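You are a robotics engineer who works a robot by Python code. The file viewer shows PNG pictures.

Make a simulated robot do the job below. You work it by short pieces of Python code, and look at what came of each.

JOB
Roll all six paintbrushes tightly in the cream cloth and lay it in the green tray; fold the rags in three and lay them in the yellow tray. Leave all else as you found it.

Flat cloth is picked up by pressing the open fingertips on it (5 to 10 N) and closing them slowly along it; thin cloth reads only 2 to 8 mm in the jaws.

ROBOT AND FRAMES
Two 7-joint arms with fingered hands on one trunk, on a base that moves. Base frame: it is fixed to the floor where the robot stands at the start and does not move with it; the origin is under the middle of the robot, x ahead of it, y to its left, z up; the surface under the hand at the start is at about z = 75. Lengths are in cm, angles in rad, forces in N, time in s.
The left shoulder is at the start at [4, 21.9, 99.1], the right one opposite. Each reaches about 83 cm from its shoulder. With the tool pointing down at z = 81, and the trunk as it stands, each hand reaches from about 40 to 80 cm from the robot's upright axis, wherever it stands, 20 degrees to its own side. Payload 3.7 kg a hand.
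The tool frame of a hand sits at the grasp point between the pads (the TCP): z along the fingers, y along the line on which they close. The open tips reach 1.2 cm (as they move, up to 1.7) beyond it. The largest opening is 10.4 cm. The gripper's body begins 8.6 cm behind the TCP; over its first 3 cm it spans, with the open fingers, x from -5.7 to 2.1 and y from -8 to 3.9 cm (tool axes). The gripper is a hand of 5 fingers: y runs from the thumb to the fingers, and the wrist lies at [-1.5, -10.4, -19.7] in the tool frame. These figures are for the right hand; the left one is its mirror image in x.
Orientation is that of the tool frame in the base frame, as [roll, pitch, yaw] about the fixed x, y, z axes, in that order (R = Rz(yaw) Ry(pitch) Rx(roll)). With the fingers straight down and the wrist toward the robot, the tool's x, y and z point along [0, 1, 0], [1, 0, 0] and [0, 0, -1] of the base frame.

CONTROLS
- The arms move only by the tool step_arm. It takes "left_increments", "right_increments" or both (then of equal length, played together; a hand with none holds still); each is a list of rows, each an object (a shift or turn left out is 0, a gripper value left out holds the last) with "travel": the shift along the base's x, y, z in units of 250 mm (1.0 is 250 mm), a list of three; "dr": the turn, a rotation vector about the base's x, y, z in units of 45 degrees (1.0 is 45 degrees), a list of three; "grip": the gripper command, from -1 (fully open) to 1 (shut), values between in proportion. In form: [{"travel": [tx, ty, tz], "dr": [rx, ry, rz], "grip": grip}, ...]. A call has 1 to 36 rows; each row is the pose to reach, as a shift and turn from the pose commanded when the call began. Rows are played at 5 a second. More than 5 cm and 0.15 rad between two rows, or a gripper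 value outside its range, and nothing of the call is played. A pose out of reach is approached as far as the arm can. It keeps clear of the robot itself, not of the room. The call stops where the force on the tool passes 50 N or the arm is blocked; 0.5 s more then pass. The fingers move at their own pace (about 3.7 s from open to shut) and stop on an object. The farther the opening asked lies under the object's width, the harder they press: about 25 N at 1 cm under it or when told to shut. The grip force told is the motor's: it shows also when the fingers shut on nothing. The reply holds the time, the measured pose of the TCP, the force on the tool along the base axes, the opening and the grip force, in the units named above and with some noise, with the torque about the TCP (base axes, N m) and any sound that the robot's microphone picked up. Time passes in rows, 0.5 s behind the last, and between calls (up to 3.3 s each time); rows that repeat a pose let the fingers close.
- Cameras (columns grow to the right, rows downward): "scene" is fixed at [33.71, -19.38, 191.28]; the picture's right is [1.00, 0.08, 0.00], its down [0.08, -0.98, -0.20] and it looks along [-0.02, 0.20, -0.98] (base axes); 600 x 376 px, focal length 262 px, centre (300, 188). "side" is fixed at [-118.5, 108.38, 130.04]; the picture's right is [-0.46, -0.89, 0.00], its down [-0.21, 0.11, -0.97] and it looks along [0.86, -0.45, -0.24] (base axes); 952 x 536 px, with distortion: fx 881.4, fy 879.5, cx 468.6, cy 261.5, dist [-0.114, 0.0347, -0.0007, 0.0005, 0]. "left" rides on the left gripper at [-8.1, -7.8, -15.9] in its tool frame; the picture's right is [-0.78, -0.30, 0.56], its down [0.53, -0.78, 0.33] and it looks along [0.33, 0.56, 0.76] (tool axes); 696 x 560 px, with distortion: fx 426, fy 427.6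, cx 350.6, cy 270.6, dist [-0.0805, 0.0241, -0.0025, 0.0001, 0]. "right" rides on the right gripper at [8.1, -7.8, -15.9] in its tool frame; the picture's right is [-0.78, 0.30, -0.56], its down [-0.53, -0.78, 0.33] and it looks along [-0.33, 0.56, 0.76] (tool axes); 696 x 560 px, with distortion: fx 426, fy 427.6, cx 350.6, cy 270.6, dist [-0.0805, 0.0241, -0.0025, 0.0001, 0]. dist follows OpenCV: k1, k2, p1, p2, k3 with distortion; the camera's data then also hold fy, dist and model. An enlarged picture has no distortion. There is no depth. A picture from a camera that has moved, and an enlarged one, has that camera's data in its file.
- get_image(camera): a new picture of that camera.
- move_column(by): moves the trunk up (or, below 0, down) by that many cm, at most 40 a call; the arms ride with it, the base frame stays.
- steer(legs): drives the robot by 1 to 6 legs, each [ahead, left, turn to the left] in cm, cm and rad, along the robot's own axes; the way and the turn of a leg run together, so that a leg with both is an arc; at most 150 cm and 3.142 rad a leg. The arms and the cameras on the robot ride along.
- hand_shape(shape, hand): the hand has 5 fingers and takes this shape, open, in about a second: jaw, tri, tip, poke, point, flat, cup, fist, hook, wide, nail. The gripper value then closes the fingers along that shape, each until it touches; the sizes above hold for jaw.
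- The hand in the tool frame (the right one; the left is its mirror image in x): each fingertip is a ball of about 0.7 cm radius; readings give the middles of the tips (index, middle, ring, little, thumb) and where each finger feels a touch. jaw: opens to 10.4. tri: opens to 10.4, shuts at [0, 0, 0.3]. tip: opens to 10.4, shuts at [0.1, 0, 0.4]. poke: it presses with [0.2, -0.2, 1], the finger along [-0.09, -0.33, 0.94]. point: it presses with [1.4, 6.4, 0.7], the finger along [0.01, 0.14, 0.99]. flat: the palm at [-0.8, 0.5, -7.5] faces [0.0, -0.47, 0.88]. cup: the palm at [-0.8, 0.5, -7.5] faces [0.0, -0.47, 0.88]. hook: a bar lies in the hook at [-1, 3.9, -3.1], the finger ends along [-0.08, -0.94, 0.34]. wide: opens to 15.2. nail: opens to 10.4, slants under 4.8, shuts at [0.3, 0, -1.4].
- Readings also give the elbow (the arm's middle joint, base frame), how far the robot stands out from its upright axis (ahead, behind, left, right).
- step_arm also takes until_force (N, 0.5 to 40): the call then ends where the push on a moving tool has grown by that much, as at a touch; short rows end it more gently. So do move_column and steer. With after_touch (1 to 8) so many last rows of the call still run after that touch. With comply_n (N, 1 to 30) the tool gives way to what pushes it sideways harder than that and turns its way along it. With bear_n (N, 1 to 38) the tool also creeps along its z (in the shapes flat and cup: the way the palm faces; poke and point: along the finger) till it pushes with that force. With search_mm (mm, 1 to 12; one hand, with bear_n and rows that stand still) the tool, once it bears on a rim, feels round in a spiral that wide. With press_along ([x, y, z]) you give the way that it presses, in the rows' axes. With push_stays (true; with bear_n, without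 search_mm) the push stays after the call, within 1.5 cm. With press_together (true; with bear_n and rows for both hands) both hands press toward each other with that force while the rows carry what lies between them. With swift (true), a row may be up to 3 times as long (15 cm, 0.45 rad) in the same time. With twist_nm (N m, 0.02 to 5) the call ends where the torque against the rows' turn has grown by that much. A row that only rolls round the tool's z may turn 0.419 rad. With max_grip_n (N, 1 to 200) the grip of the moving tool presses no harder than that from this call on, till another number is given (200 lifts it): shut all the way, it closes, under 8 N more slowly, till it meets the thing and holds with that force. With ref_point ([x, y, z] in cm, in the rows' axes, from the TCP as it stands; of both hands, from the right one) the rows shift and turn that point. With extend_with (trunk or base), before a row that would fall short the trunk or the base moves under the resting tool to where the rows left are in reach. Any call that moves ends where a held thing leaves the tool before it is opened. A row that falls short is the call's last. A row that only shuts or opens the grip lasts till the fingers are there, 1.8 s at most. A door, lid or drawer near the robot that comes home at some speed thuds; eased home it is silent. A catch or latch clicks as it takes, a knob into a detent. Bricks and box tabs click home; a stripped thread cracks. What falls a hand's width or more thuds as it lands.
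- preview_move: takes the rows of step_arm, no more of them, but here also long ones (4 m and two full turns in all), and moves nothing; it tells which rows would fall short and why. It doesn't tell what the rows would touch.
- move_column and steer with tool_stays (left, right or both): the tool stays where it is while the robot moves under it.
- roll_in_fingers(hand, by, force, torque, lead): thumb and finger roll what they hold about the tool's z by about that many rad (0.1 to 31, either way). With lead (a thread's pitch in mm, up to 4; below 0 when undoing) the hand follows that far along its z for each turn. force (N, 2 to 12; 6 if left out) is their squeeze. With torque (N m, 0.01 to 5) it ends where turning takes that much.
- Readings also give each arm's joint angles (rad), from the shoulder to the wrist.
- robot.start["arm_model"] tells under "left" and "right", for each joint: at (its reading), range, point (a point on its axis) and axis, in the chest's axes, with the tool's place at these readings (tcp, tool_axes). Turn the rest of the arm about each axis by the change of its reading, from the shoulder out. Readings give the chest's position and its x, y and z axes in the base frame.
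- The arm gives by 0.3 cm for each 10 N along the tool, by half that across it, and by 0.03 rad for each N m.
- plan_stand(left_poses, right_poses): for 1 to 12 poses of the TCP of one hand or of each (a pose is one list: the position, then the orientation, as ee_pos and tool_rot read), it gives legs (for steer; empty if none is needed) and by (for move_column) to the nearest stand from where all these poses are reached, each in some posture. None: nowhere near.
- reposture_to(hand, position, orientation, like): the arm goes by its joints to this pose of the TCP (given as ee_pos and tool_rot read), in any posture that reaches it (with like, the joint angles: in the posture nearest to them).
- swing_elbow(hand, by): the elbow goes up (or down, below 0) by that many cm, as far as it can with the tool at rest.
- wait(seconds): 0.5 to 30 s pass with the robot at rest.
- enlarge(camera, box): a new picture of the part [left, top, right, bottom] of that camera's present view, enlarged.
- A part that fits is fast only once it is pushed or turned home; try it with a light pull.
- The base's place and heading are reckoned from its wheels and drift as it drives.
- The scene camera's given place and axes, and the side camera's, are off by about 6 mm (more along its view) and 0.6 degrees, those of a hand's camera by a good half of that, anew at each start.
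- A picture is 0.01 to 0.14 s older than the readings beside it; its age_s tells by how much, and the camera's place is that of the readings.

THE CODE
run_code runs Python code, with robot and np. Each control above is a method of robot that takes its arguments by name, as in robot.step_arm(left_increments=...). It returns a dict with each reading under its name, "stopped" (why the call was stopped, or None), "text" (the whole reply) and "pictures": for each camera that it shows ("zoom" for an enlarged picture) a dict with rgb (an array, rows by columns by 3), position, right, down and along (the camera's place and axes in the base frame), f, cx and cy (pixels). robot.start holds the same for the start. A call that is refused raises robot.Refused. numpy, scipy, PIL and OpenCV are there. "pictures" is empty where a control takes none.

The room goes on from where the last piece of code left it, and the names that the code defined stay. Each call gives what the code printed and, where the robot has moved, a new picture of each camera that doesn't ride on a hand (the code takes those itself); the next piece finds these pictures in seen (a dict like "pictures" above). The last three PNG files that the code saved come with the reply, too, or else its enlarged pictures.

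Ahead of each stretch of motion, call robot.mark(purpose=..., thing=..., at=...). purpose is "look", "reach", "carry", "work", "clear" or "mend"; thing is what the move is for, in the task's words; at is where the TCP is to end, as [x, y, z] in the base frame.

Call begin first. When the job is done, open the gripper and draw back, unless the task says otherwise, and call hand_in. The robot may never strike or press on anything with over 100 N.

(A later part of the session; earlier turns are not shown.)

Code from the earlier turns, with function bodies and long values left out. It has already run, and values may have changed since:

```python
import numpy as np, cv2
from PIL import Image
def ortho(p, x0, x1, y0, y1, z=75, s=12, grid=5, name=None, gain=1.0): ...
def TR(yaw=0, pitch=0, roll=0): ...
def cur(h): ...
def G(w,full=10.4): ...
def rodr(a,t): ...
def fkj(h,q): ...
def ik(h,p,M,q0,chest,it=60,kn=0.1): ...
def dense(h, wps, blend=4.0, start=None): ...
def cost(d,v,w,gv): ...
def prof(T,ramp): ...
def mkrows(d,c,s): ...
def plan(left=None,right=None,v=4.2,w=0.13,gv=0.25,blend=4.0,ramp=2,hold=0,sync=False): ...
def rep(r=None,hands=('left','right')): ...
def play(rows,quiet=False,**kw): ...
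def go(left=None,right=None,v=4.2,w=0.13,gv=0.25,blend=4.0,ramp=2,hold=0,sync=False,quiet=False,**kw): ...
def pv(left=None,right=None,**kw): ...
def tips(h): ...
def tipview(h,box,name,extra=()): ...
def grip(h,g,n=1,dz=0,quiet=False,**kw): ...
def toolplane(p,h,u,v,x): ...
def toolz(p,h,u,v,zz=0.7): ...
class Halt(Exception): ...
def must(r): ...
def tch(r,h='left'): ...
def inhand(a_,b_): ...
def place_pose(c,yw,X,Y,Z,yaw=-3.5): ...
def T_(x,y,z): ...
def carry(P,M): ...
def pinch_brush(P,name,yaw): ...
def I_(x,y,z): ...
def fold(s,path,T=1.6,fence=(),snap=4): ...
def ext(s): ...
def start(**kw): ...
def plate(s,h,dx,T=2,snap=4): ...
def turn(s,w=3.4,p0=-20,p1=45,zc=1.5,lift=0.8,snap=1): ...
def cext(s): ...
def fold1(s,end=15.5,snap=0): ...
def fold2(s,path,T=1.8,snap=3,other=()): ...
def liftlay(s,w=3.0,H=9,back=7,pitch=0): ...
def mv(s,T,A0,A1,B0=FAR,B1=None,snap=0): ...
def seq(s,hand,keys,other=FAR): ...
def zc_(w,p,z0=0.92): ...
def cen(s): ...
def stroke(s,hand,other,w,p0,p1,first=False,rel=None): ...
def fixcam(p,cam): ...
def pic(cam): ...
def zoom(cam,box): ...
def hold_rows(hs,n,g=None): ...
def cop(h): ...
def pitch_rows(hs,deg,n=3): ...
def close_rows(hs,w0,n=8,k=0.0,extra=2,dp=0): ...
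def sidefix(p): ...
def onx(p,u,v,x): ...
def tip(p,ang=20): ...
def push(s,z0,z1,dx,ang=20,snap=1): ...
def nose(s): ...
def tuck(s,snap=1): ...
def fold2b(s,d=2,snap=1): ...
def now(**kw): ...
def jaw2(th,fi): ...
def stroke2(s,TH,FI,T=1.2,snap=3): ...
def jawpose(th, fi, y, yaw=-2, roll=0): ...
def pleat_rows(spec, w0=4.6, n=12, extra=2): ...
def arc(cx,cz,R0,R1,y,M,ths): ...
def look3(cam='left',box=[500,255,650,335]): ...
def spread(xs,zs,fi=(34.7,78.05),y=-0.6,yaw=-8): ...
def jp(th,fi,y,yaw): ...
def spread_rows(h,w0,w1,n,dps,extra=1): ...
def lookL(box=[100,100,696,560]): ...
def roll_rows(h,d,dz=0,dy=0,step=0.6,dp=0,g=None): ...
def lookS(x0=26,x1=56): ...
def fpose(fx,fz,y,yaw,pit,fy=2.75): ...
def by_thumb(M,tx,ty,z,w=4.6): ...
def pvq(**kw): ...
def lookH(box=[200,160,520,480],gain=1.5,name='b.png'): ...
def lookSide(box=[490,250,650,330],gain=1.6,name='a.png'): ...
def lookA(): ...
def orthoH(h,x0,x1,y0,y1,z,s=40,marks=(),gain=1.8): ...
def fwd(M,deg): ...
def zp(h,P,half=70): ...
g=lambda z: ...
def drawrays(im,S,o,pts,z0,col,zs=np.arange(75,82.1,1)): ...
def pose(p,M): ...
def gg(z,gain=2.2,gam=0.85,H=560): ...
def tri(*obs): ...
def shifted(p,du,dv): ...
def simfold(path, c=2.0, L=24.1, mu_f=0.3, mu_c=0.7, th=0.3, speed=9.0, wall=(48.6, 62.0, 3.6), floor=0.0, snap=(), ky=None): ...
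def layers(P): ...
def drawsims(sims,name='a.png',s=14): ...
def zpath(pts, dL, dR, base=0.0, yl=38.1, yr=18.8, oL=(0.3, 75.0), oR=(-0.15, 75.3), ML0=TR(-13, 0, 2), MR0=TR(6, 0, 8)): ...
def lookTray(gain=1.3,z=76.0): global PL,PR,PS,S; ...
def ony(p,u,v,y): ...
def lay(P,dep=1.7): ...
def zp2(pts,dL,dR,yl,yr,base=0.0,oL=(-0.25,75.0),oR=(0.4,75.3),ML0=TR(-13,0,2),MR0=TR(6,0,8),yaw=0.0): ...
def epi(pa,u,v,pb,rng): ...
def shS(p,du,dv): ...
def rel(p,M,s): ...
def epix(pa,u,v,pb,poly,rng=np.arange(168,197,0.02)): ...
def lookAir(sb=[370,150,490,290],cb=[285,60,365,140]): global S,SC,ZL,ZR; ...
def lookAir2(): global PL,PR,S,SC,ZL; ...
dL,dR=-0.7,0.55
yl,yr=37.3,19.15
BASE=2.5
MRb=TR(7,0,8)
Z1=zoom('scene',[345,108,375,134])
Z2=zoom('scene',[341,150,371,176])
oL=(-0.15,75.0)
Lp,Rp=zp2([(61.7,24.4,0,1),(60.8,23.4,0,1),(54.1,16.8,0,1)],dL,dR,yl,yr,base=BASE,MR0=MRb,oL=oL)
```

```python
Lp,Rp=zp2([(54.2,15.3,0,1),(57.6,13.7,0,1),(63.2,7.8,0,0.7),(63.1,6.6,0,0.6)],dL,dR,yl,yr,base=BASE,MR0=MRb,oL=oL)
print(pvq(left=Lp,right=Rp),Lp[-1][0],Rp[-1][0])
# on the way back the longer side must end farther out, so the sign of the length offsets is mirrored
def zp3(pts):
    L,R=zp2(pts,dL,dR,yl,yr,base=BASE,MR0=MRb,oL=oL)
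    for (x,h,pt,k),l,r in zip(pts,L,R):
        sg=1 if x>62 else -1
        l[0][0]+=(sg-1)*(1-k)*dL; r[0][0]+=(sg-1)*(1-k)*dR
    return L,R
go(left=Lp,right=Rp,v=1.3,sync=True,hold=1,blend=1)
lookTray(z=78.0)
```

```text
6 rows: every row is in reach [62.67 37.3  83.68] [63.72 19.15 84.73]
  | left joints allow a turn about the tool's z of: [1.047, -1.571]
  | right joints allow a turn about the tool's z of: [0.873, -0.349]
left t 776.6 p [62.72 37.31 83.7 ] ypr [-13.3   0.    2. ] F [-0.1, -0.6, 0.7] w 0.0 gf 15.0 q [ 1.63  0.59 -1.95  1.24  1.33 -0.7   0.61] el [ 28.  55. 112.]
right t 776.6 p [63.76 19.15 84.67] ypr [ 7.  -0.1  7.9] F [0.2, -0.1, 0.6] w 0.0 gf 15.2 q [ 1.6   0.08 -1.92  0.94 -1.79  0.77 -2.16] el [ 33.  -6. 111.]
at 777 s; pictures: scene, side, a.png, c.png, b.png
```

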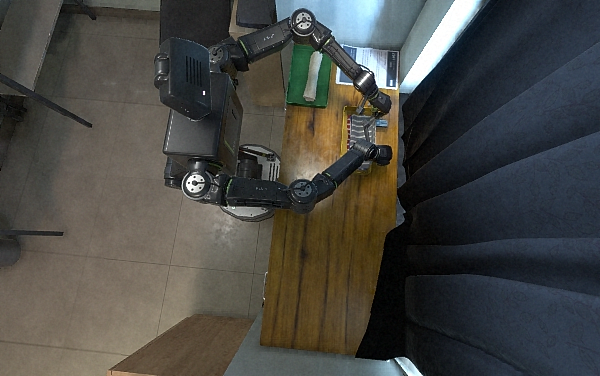

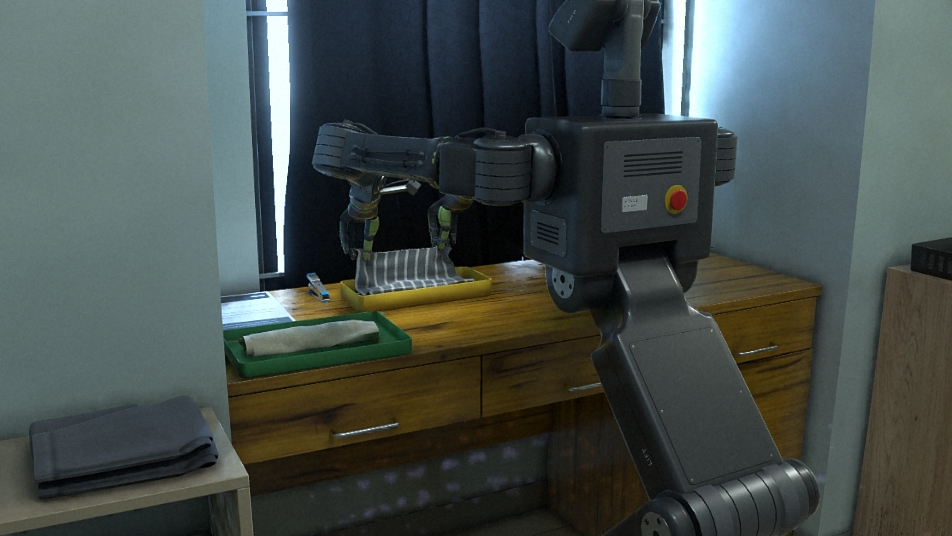

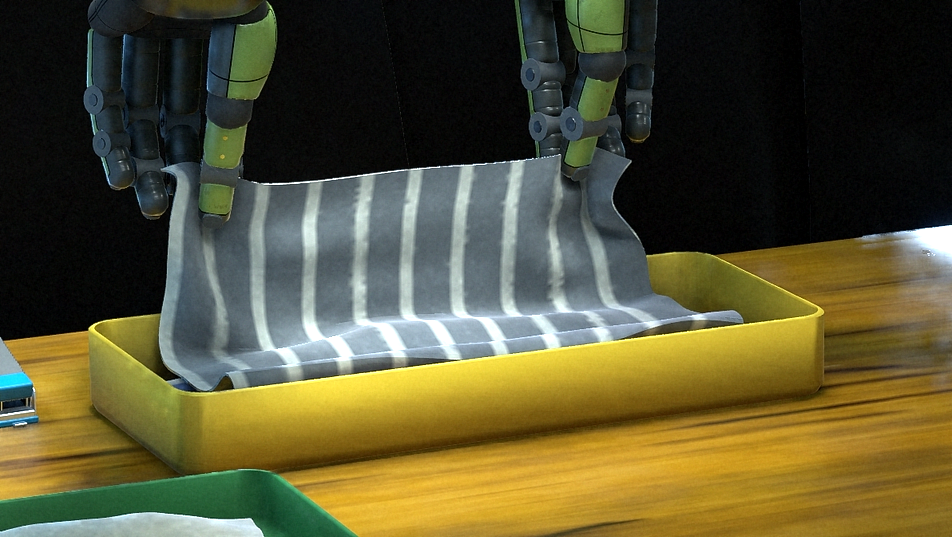

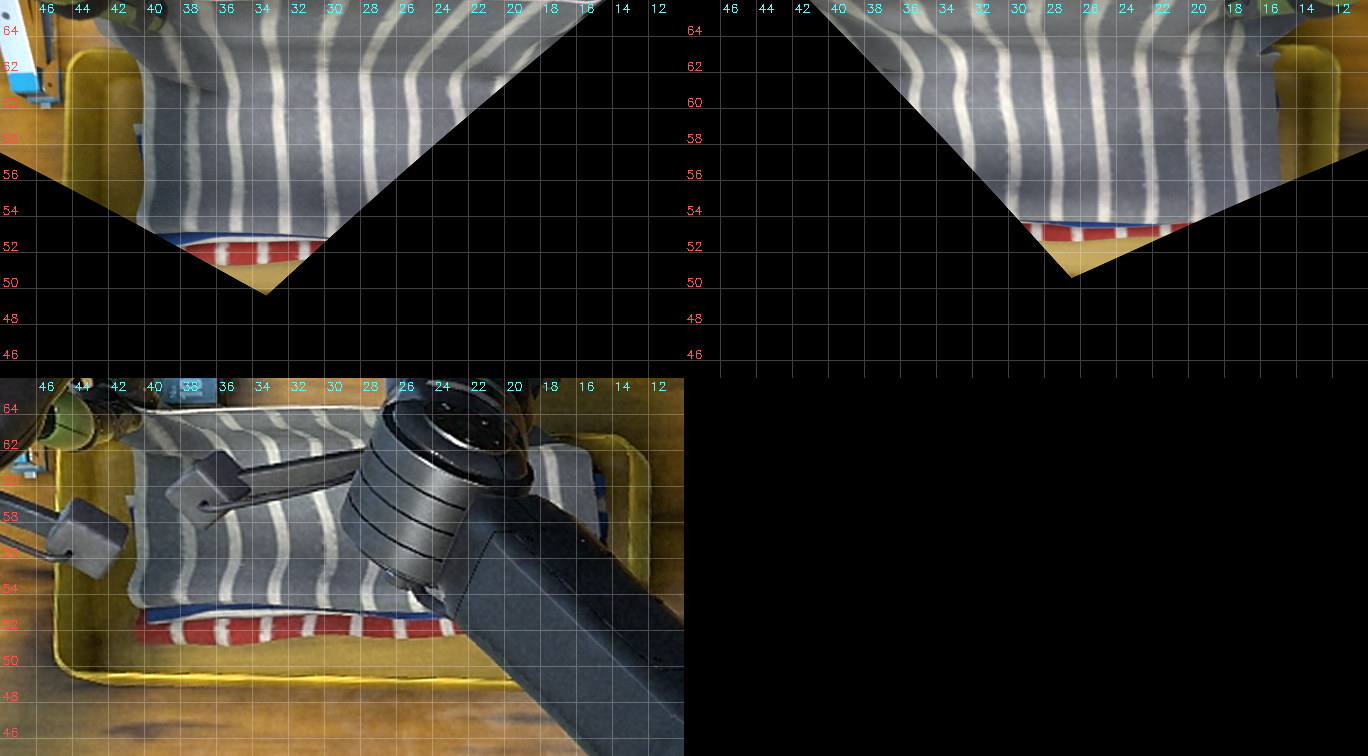

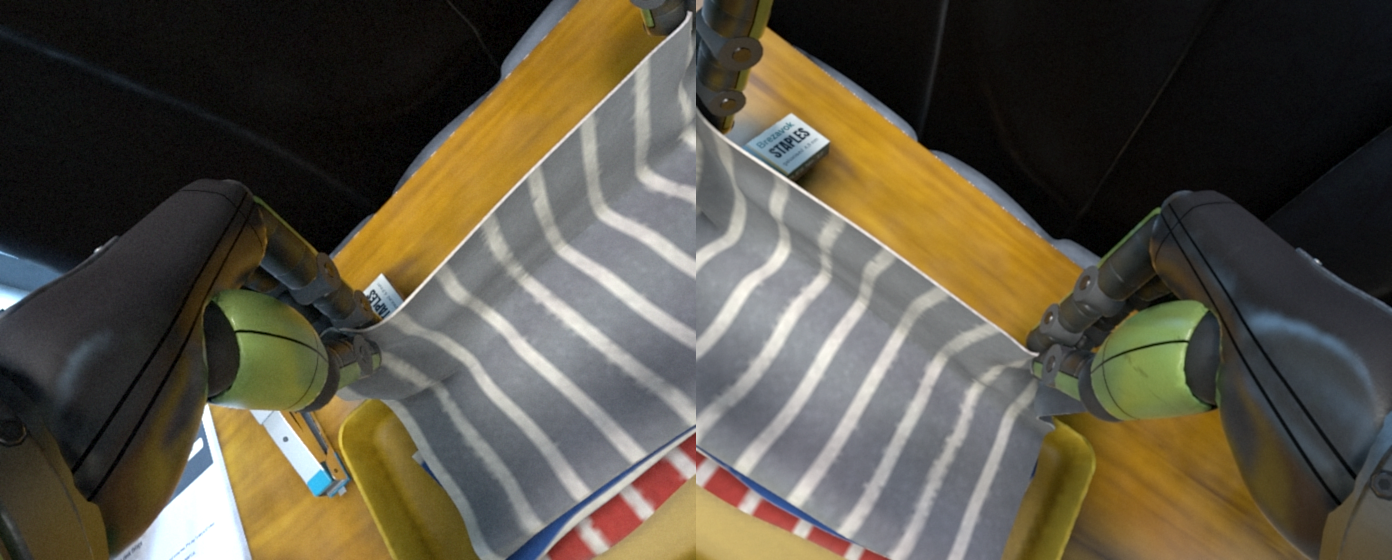

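```python
Lp,Rp=zp3([(59.5,5.1,-5,0.3),(56.1,2.7,-14,0.0)])
print(pvq(left=Lp,right=Rp),Lp[-1][0],Rp[-1][0])
go(left=Lp,right=Rp,v=1.2,sync=True,hold=1,blend=1)
lookTray(z=78.4)
```

```text
5 rows: every row is in reach [56.65 37.3  80.2 ] [55.95 19.15 80.5 ]
  | left joints allow a turn about the tool's z of: [0.524, -2.793]
  | right joints allow a turn about the tool's z of: [1.92, -1.571]
left t 779.1 p [56.6  37.29 80.23] ypr [-13.2 -13.6   5. ] F [-0.1, -1.2, 0.8] w 0.0 gf 14.9 q [ 1.49  0.82 -1.92  1.7   0.47 -0.72  1.29] el [ 24.  61. 109.]
right t 779.1 p [55.93 19.14 80.52] ypr [  7.3 -13.6   6.2] F [0.2, -0.1, 0.7] w 0.0 gf 14.9 q [ 1.58  0.24 -2.05  1.53 -2.6   0.88 -1.34] el [ 32. -11. 111.]
at 779 s; pictures: scene, side, a.png, c.png, b.png
```

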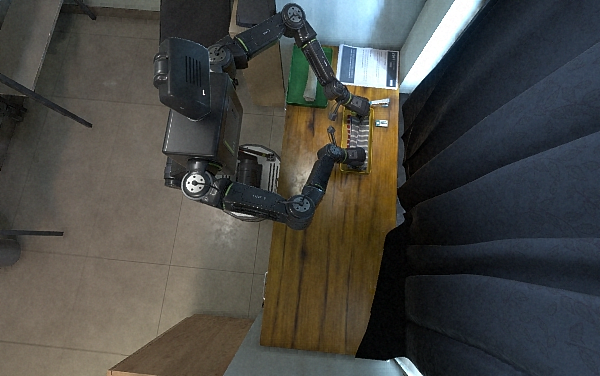

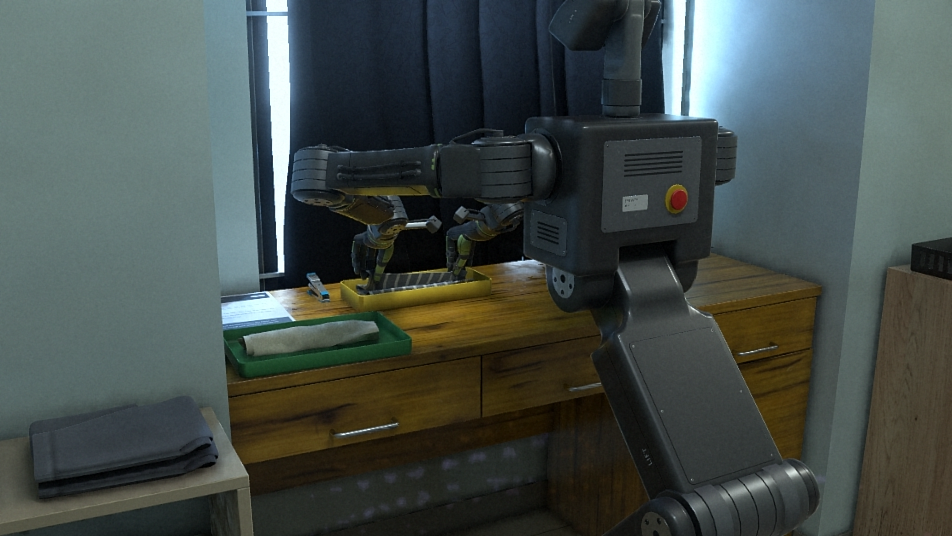

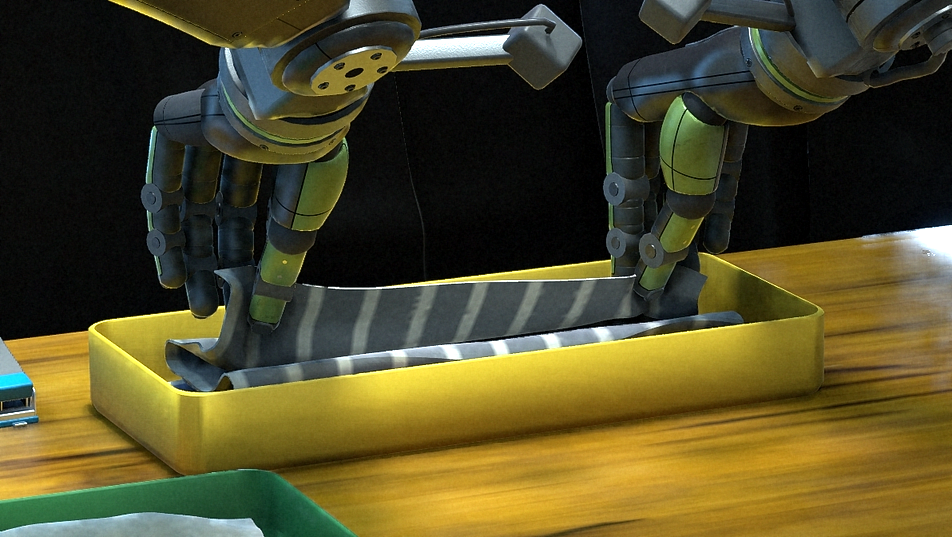

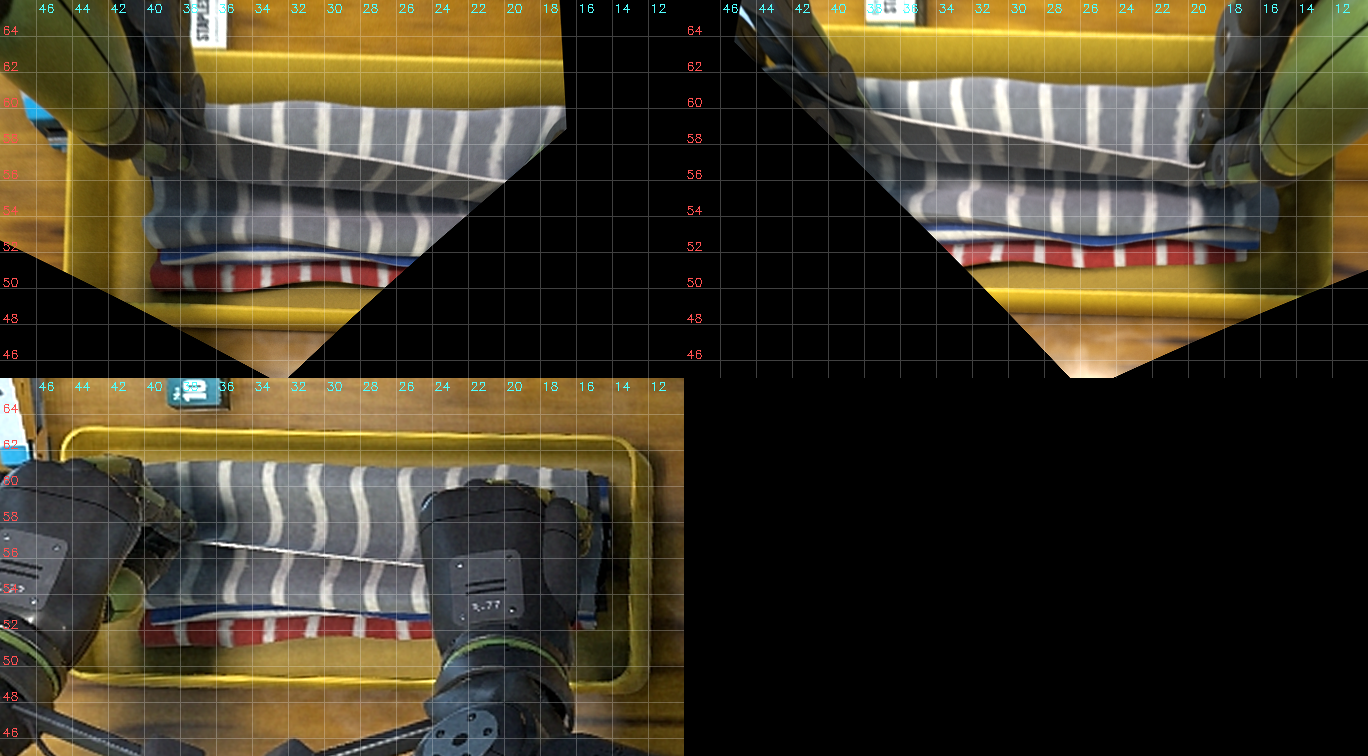

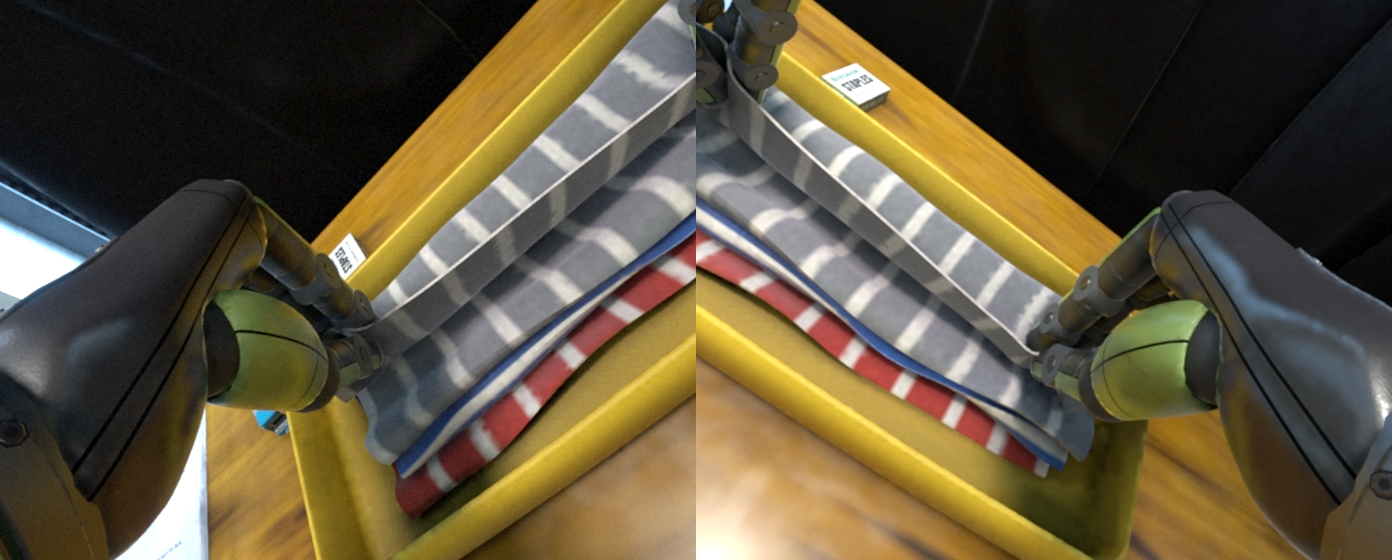

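```python
pl,Ml=cur('left'); pr,Mr=cur('right')
def rel(p,M,s): return [(p+[-0.7,0,0.1],fwd(M,-5),None),(p+[-1.0,0,0.4],fwd(M,-7),G(1.5)),(p+[-2.0,0,1.0],fwd(M,-8),G(1.7)),(p+[-3.6,0,2.2],fwd(M,-8),G(1.9)),(p+[-7,s*2,8.5],fwd(M,5),G(3.5))]
Lp=rel(pl,Ml,1); Rp=rel(pr,Mr,-1)
s=pvq(left=Lp,right=Rp); print(s)
if 'every row' in s:
    robot.mark(purpose='clear',thing='grey rag',at=Lp[-1][0].round(1).tolist())
    go(left=Lp,right=Rp,v=1.2,gv=0.09,sync=True,blend=0.5)
    lookTray(z=78.4)
```

```text
7 rows: every row is in reach
  | left joints allow a turn about the tool's z of: [0.524, -2.269]
  | right joints allow a turn about the tool's z of: [5.236, -0.873]
left t 782.7 p [49.58 39.31 88.63] ypr [-12.9  -9.    3.9] F [-0.2, -0.4, 0.5] w 3.53 gf 0.1 q [ 1.7   1.03 -1.89  2.02  0.78 -0.9   1.09] el [ 19.  65. 113.]
right t 782.7 p [48.94 17.17 89.07] ypr [ 7.2 -9.   7. ] F [0.3, -0.3, 0.6] w 3.47 gf 0.1 q [ 1.79  0.39 -1.98  1.89 -2.36  1.04 -1.38] el [ 30. -15. 117.]
at 783 s; pictures: scene, side, a.png, c.png, b.png
```

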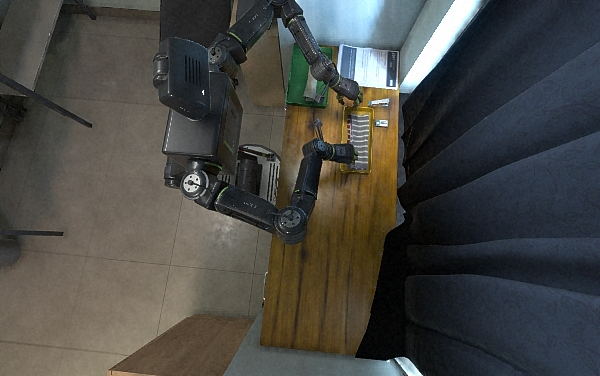

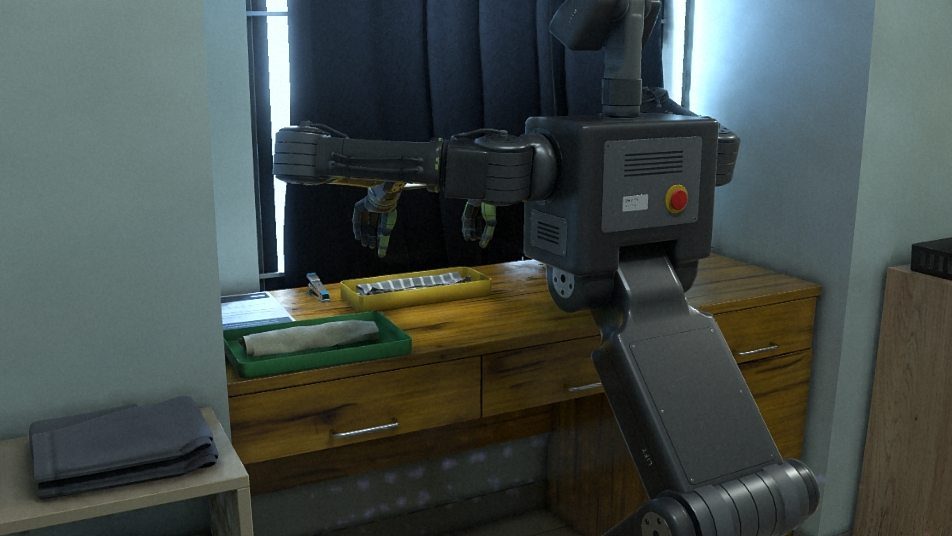

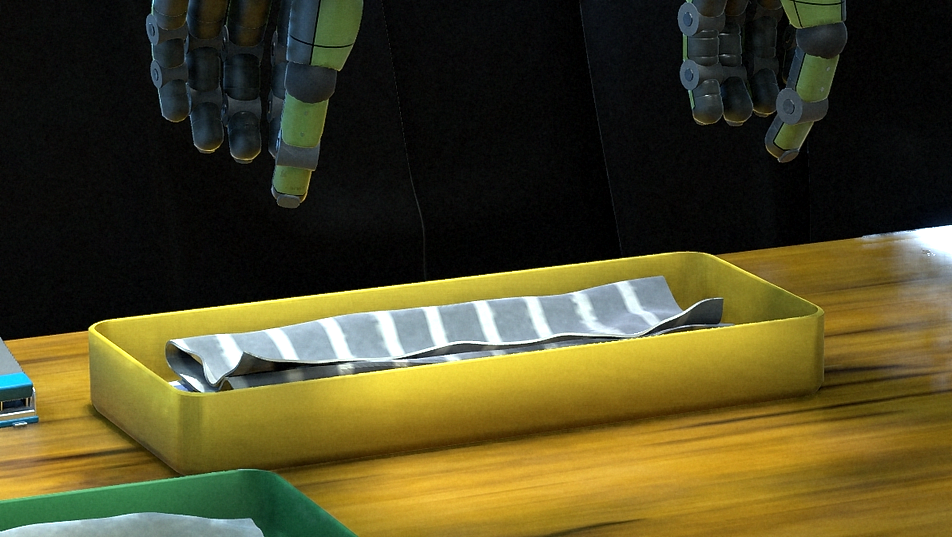

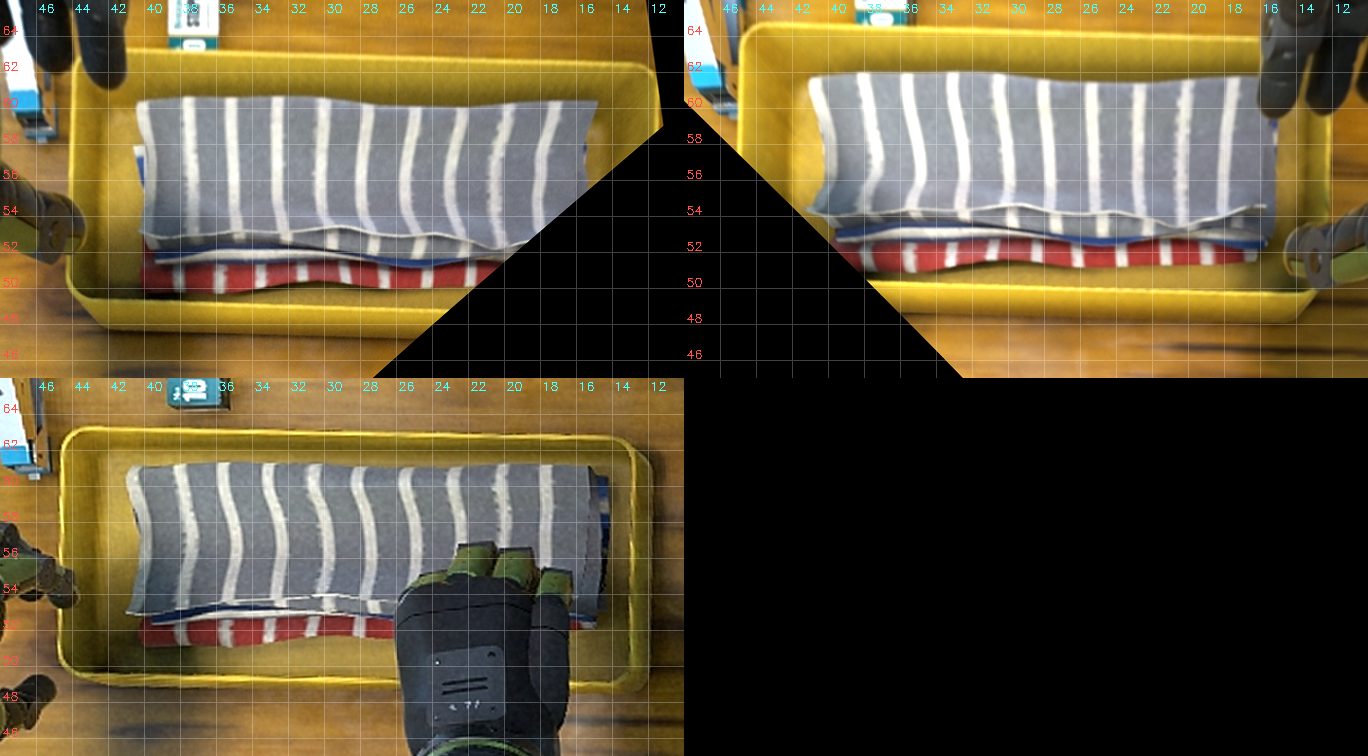

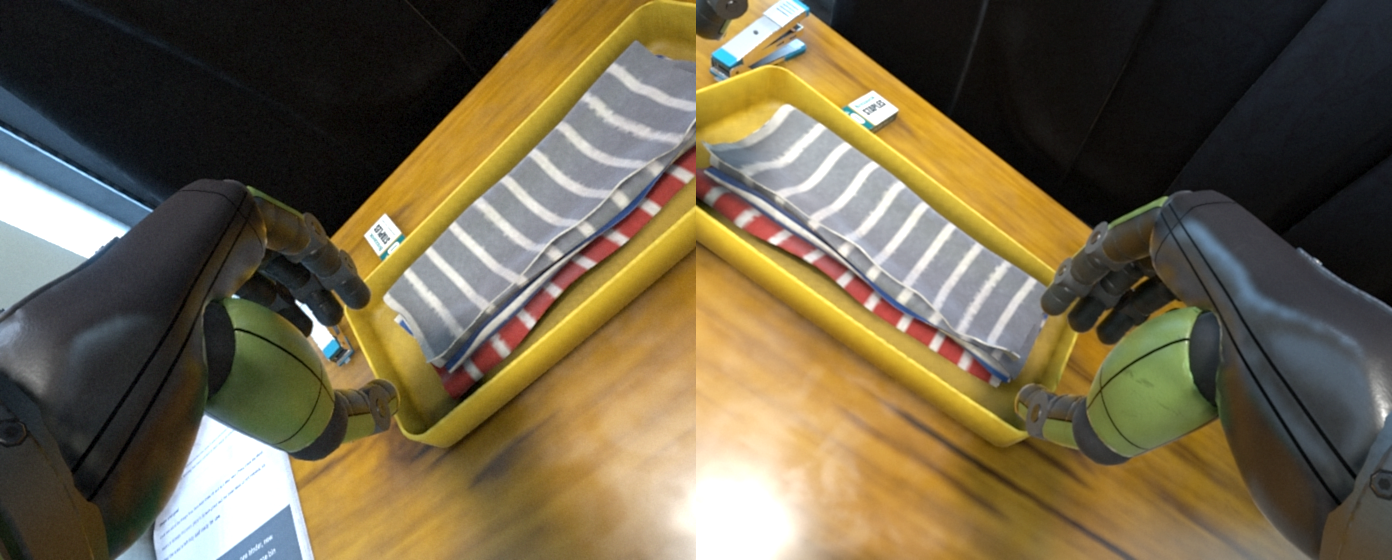

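```python
a=zoom('scene',[340,170,440,370]); b=zoom('scene',[220,0,420,125])
Image.fromarray(np.clip(np.vstack([b['rgb'],a['rgb']]).astype(float)*1.5,0,255).astype(np.uint8)).resize((1050,1316),Image.LANCZOS).save('c.png')
S=lookSide([0,290,430,536],1.6,'a.png')
st=robot.start['pictures']; Image.fromarray(np.asarray(st['scene']['rgb'])).resize((1200,752),Image.LANCZOS).save('b.png')
```

```text
at 783 s; pictures: c.png, a.png, b.png
```

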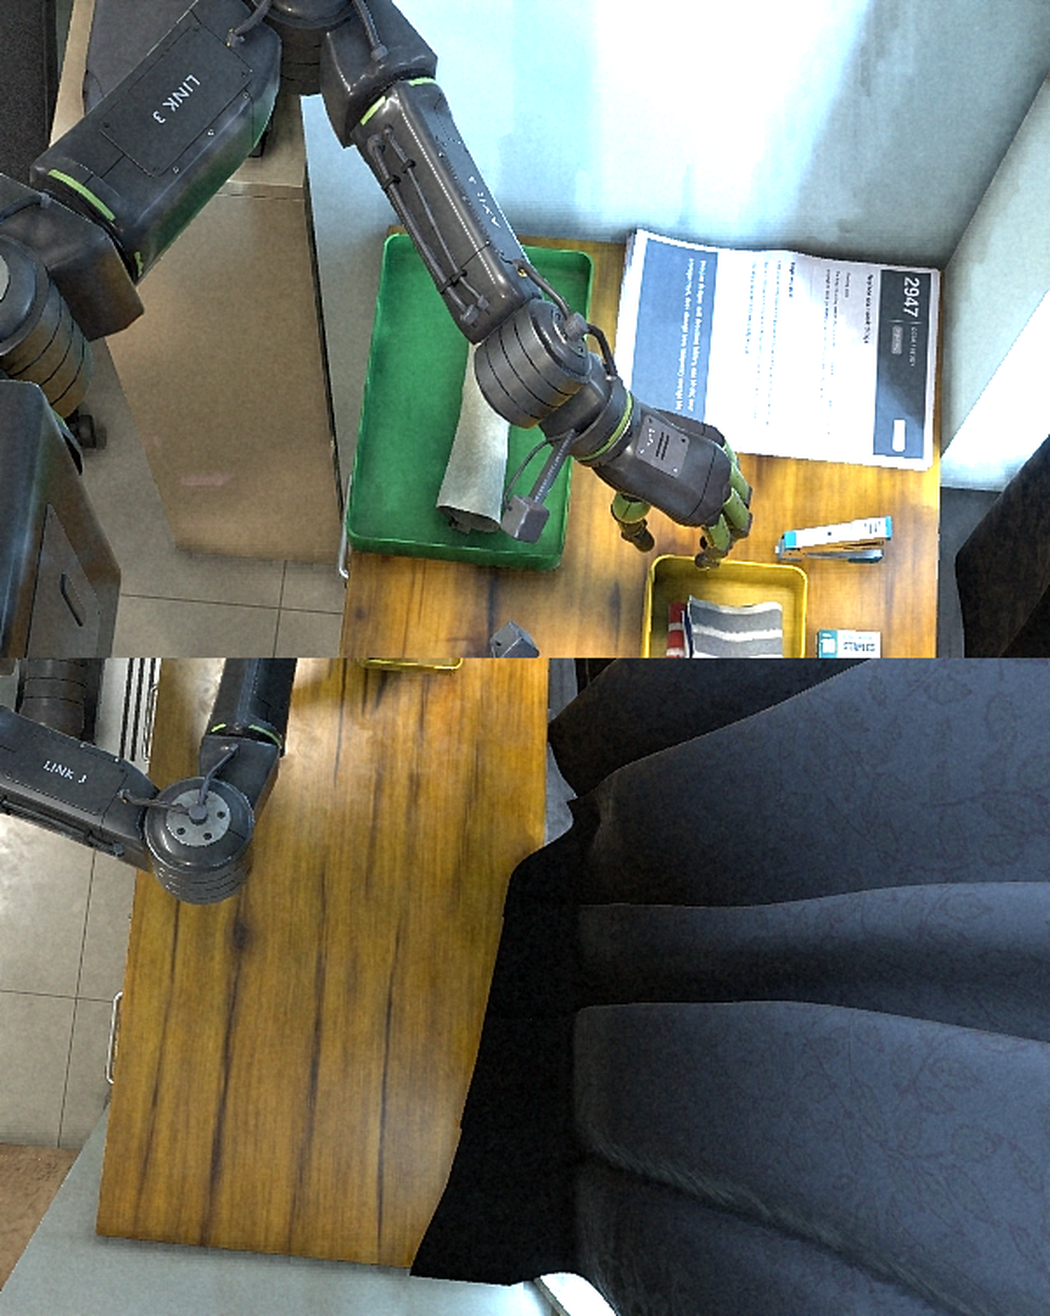

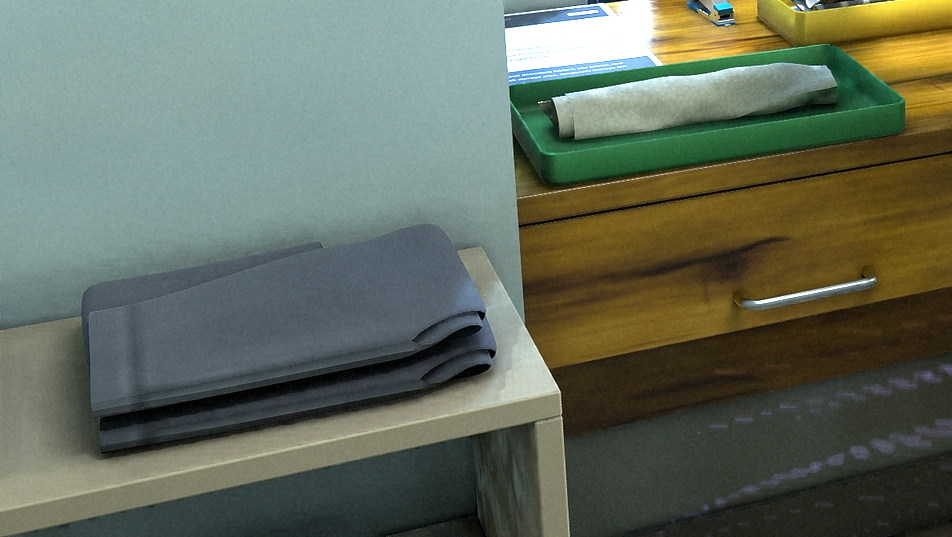

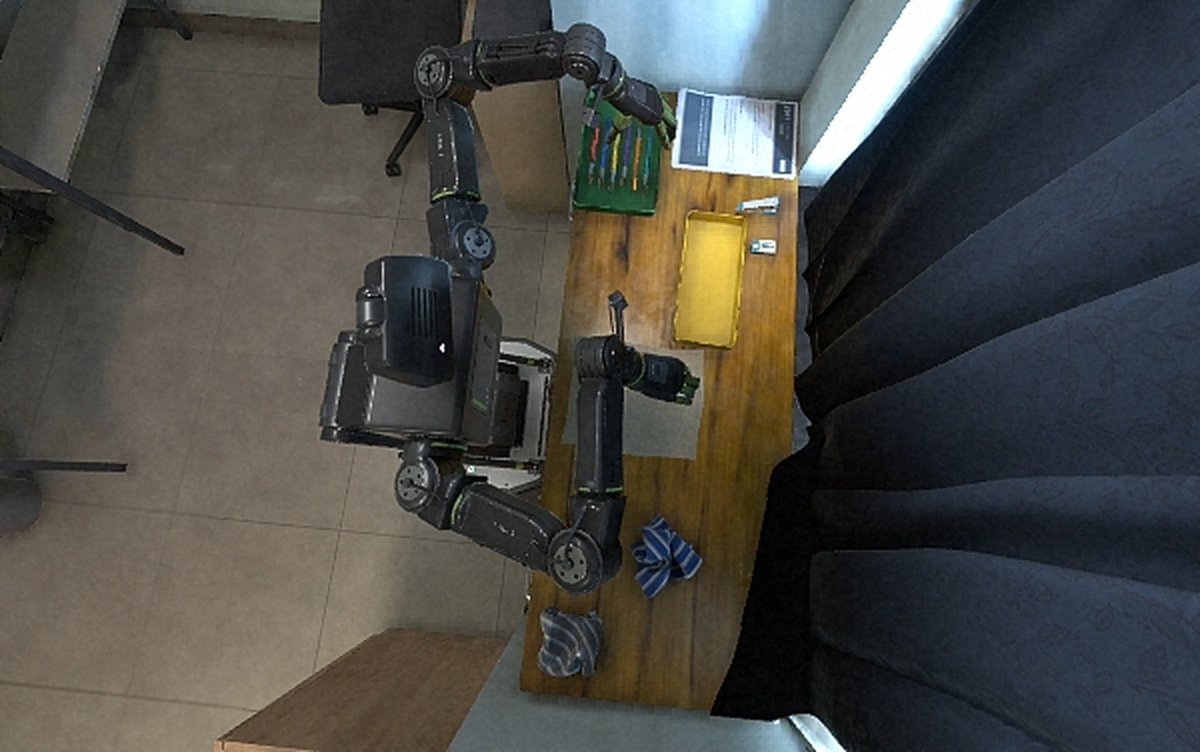

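```python
Lp=[((36,36,101),TR(-15,-8,0),-1.0)]; Rp=[((36,-4,101),TR(8,-8,0),-1.0)]
s=pvq(left=Lp,right=Rp); print(s)
if 'every row' in s:
    robot.mark(purpose='clear',thing='yellow tray and green tray',at=[36,36,101])
    go(left=Lp,right=Rp,v=3,gv=0.14,hold=2)
    PS=zoom('scene',[325,95,395,185]); c=ortho(PS,45,66,10,48,z=78.2,s=26,grid=2,gain=1.1); Image.fromarray(c).save('c.png')
    S=lookSide([215,255,505,385],1.6,'a.png')
    PG=zoom('scene',[275,35,345,115]); Image.fromarray(np.clip(np.asarray(PG['rgb']).astype(float)*1.2,0,255).astype(np.uint8)).resize((1200,752),Image.LANCZOS).save('b.png')
```

```text
9 rows: every row is in reach
  | left joints allow a turn about the tool's z of: [4.014, -2.269]
  | right joints allow a turn about the tool's z of: [5.411, -0.524]
left t 786.6 p [ 36.06  36.01 101.04] ypr [-15.1  -7.8   0.2] F [-0.3, -0.2, 0.6] w 9.88 gf 0.0 q [ 2.07  1.21 -1.74  2.46  1.23 -1.21  1.09] el [ 13.  68. 117.]
right t 786.6 p [ 35.98  -4.06 101.02] ypr [ 8.1 -7.7  0.1] F [0.2, -0.3, 0.5] w 9.68 gf 0.1 q [ 2.31  1.21 -2.    2.47 -1.93  1.2  -1.94] el [ 11. -34. 119.]
at 787 s; pictures: scene, side, c.png, a.png, b.png
```

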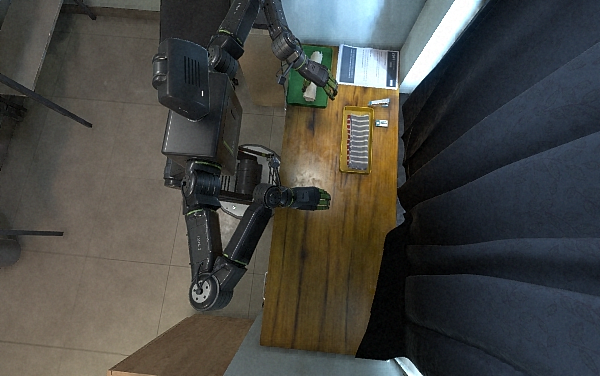

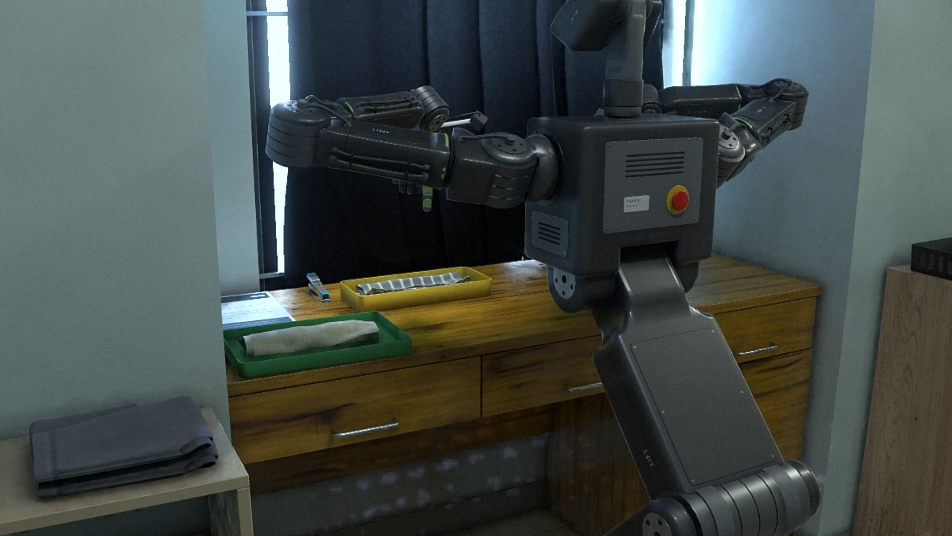

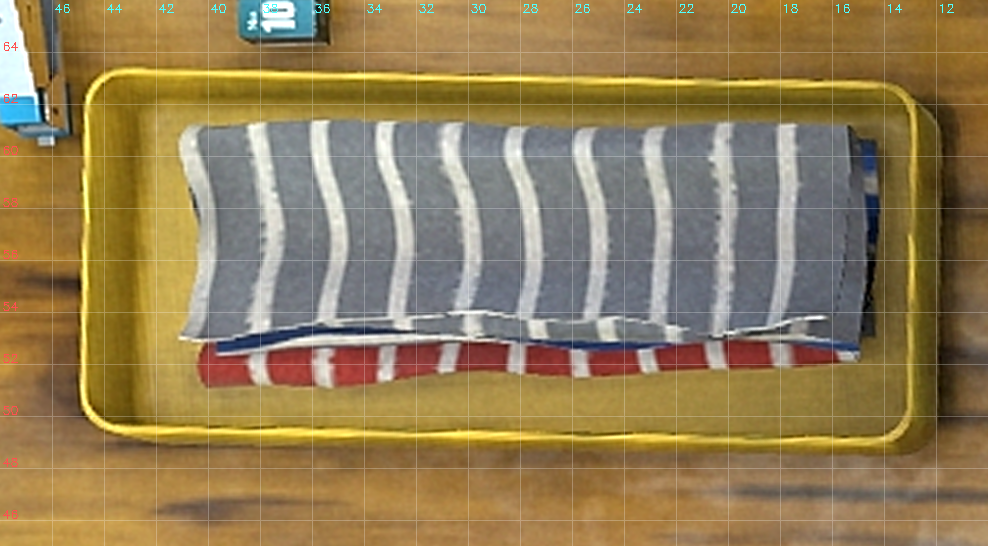

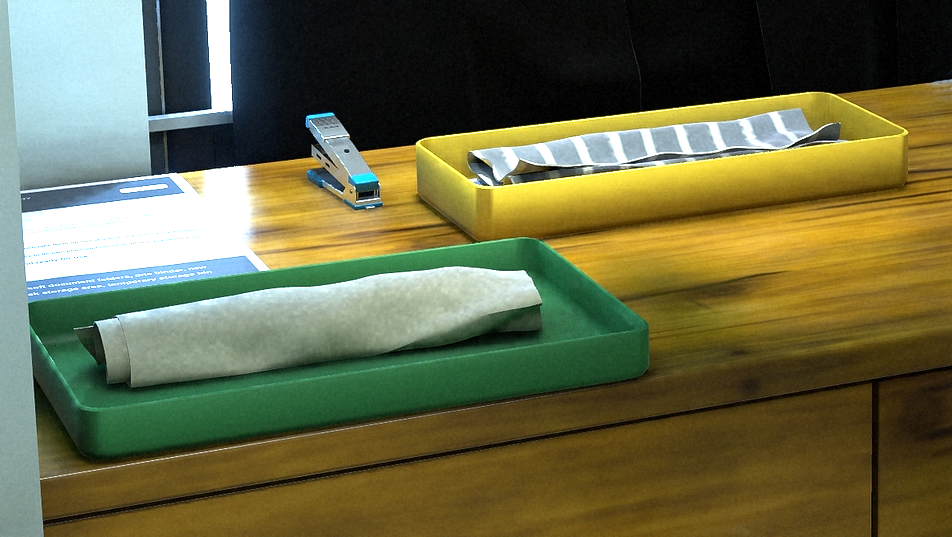

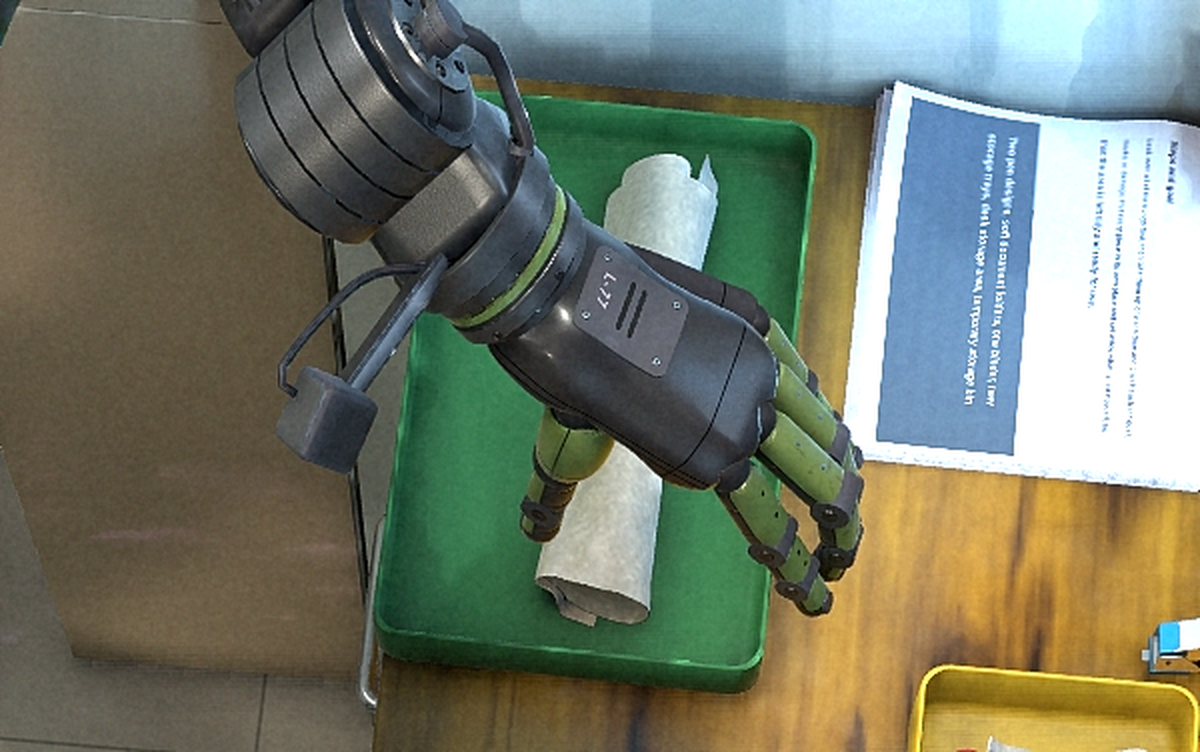

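Request:
hand_in()

```text
Handed in.
```

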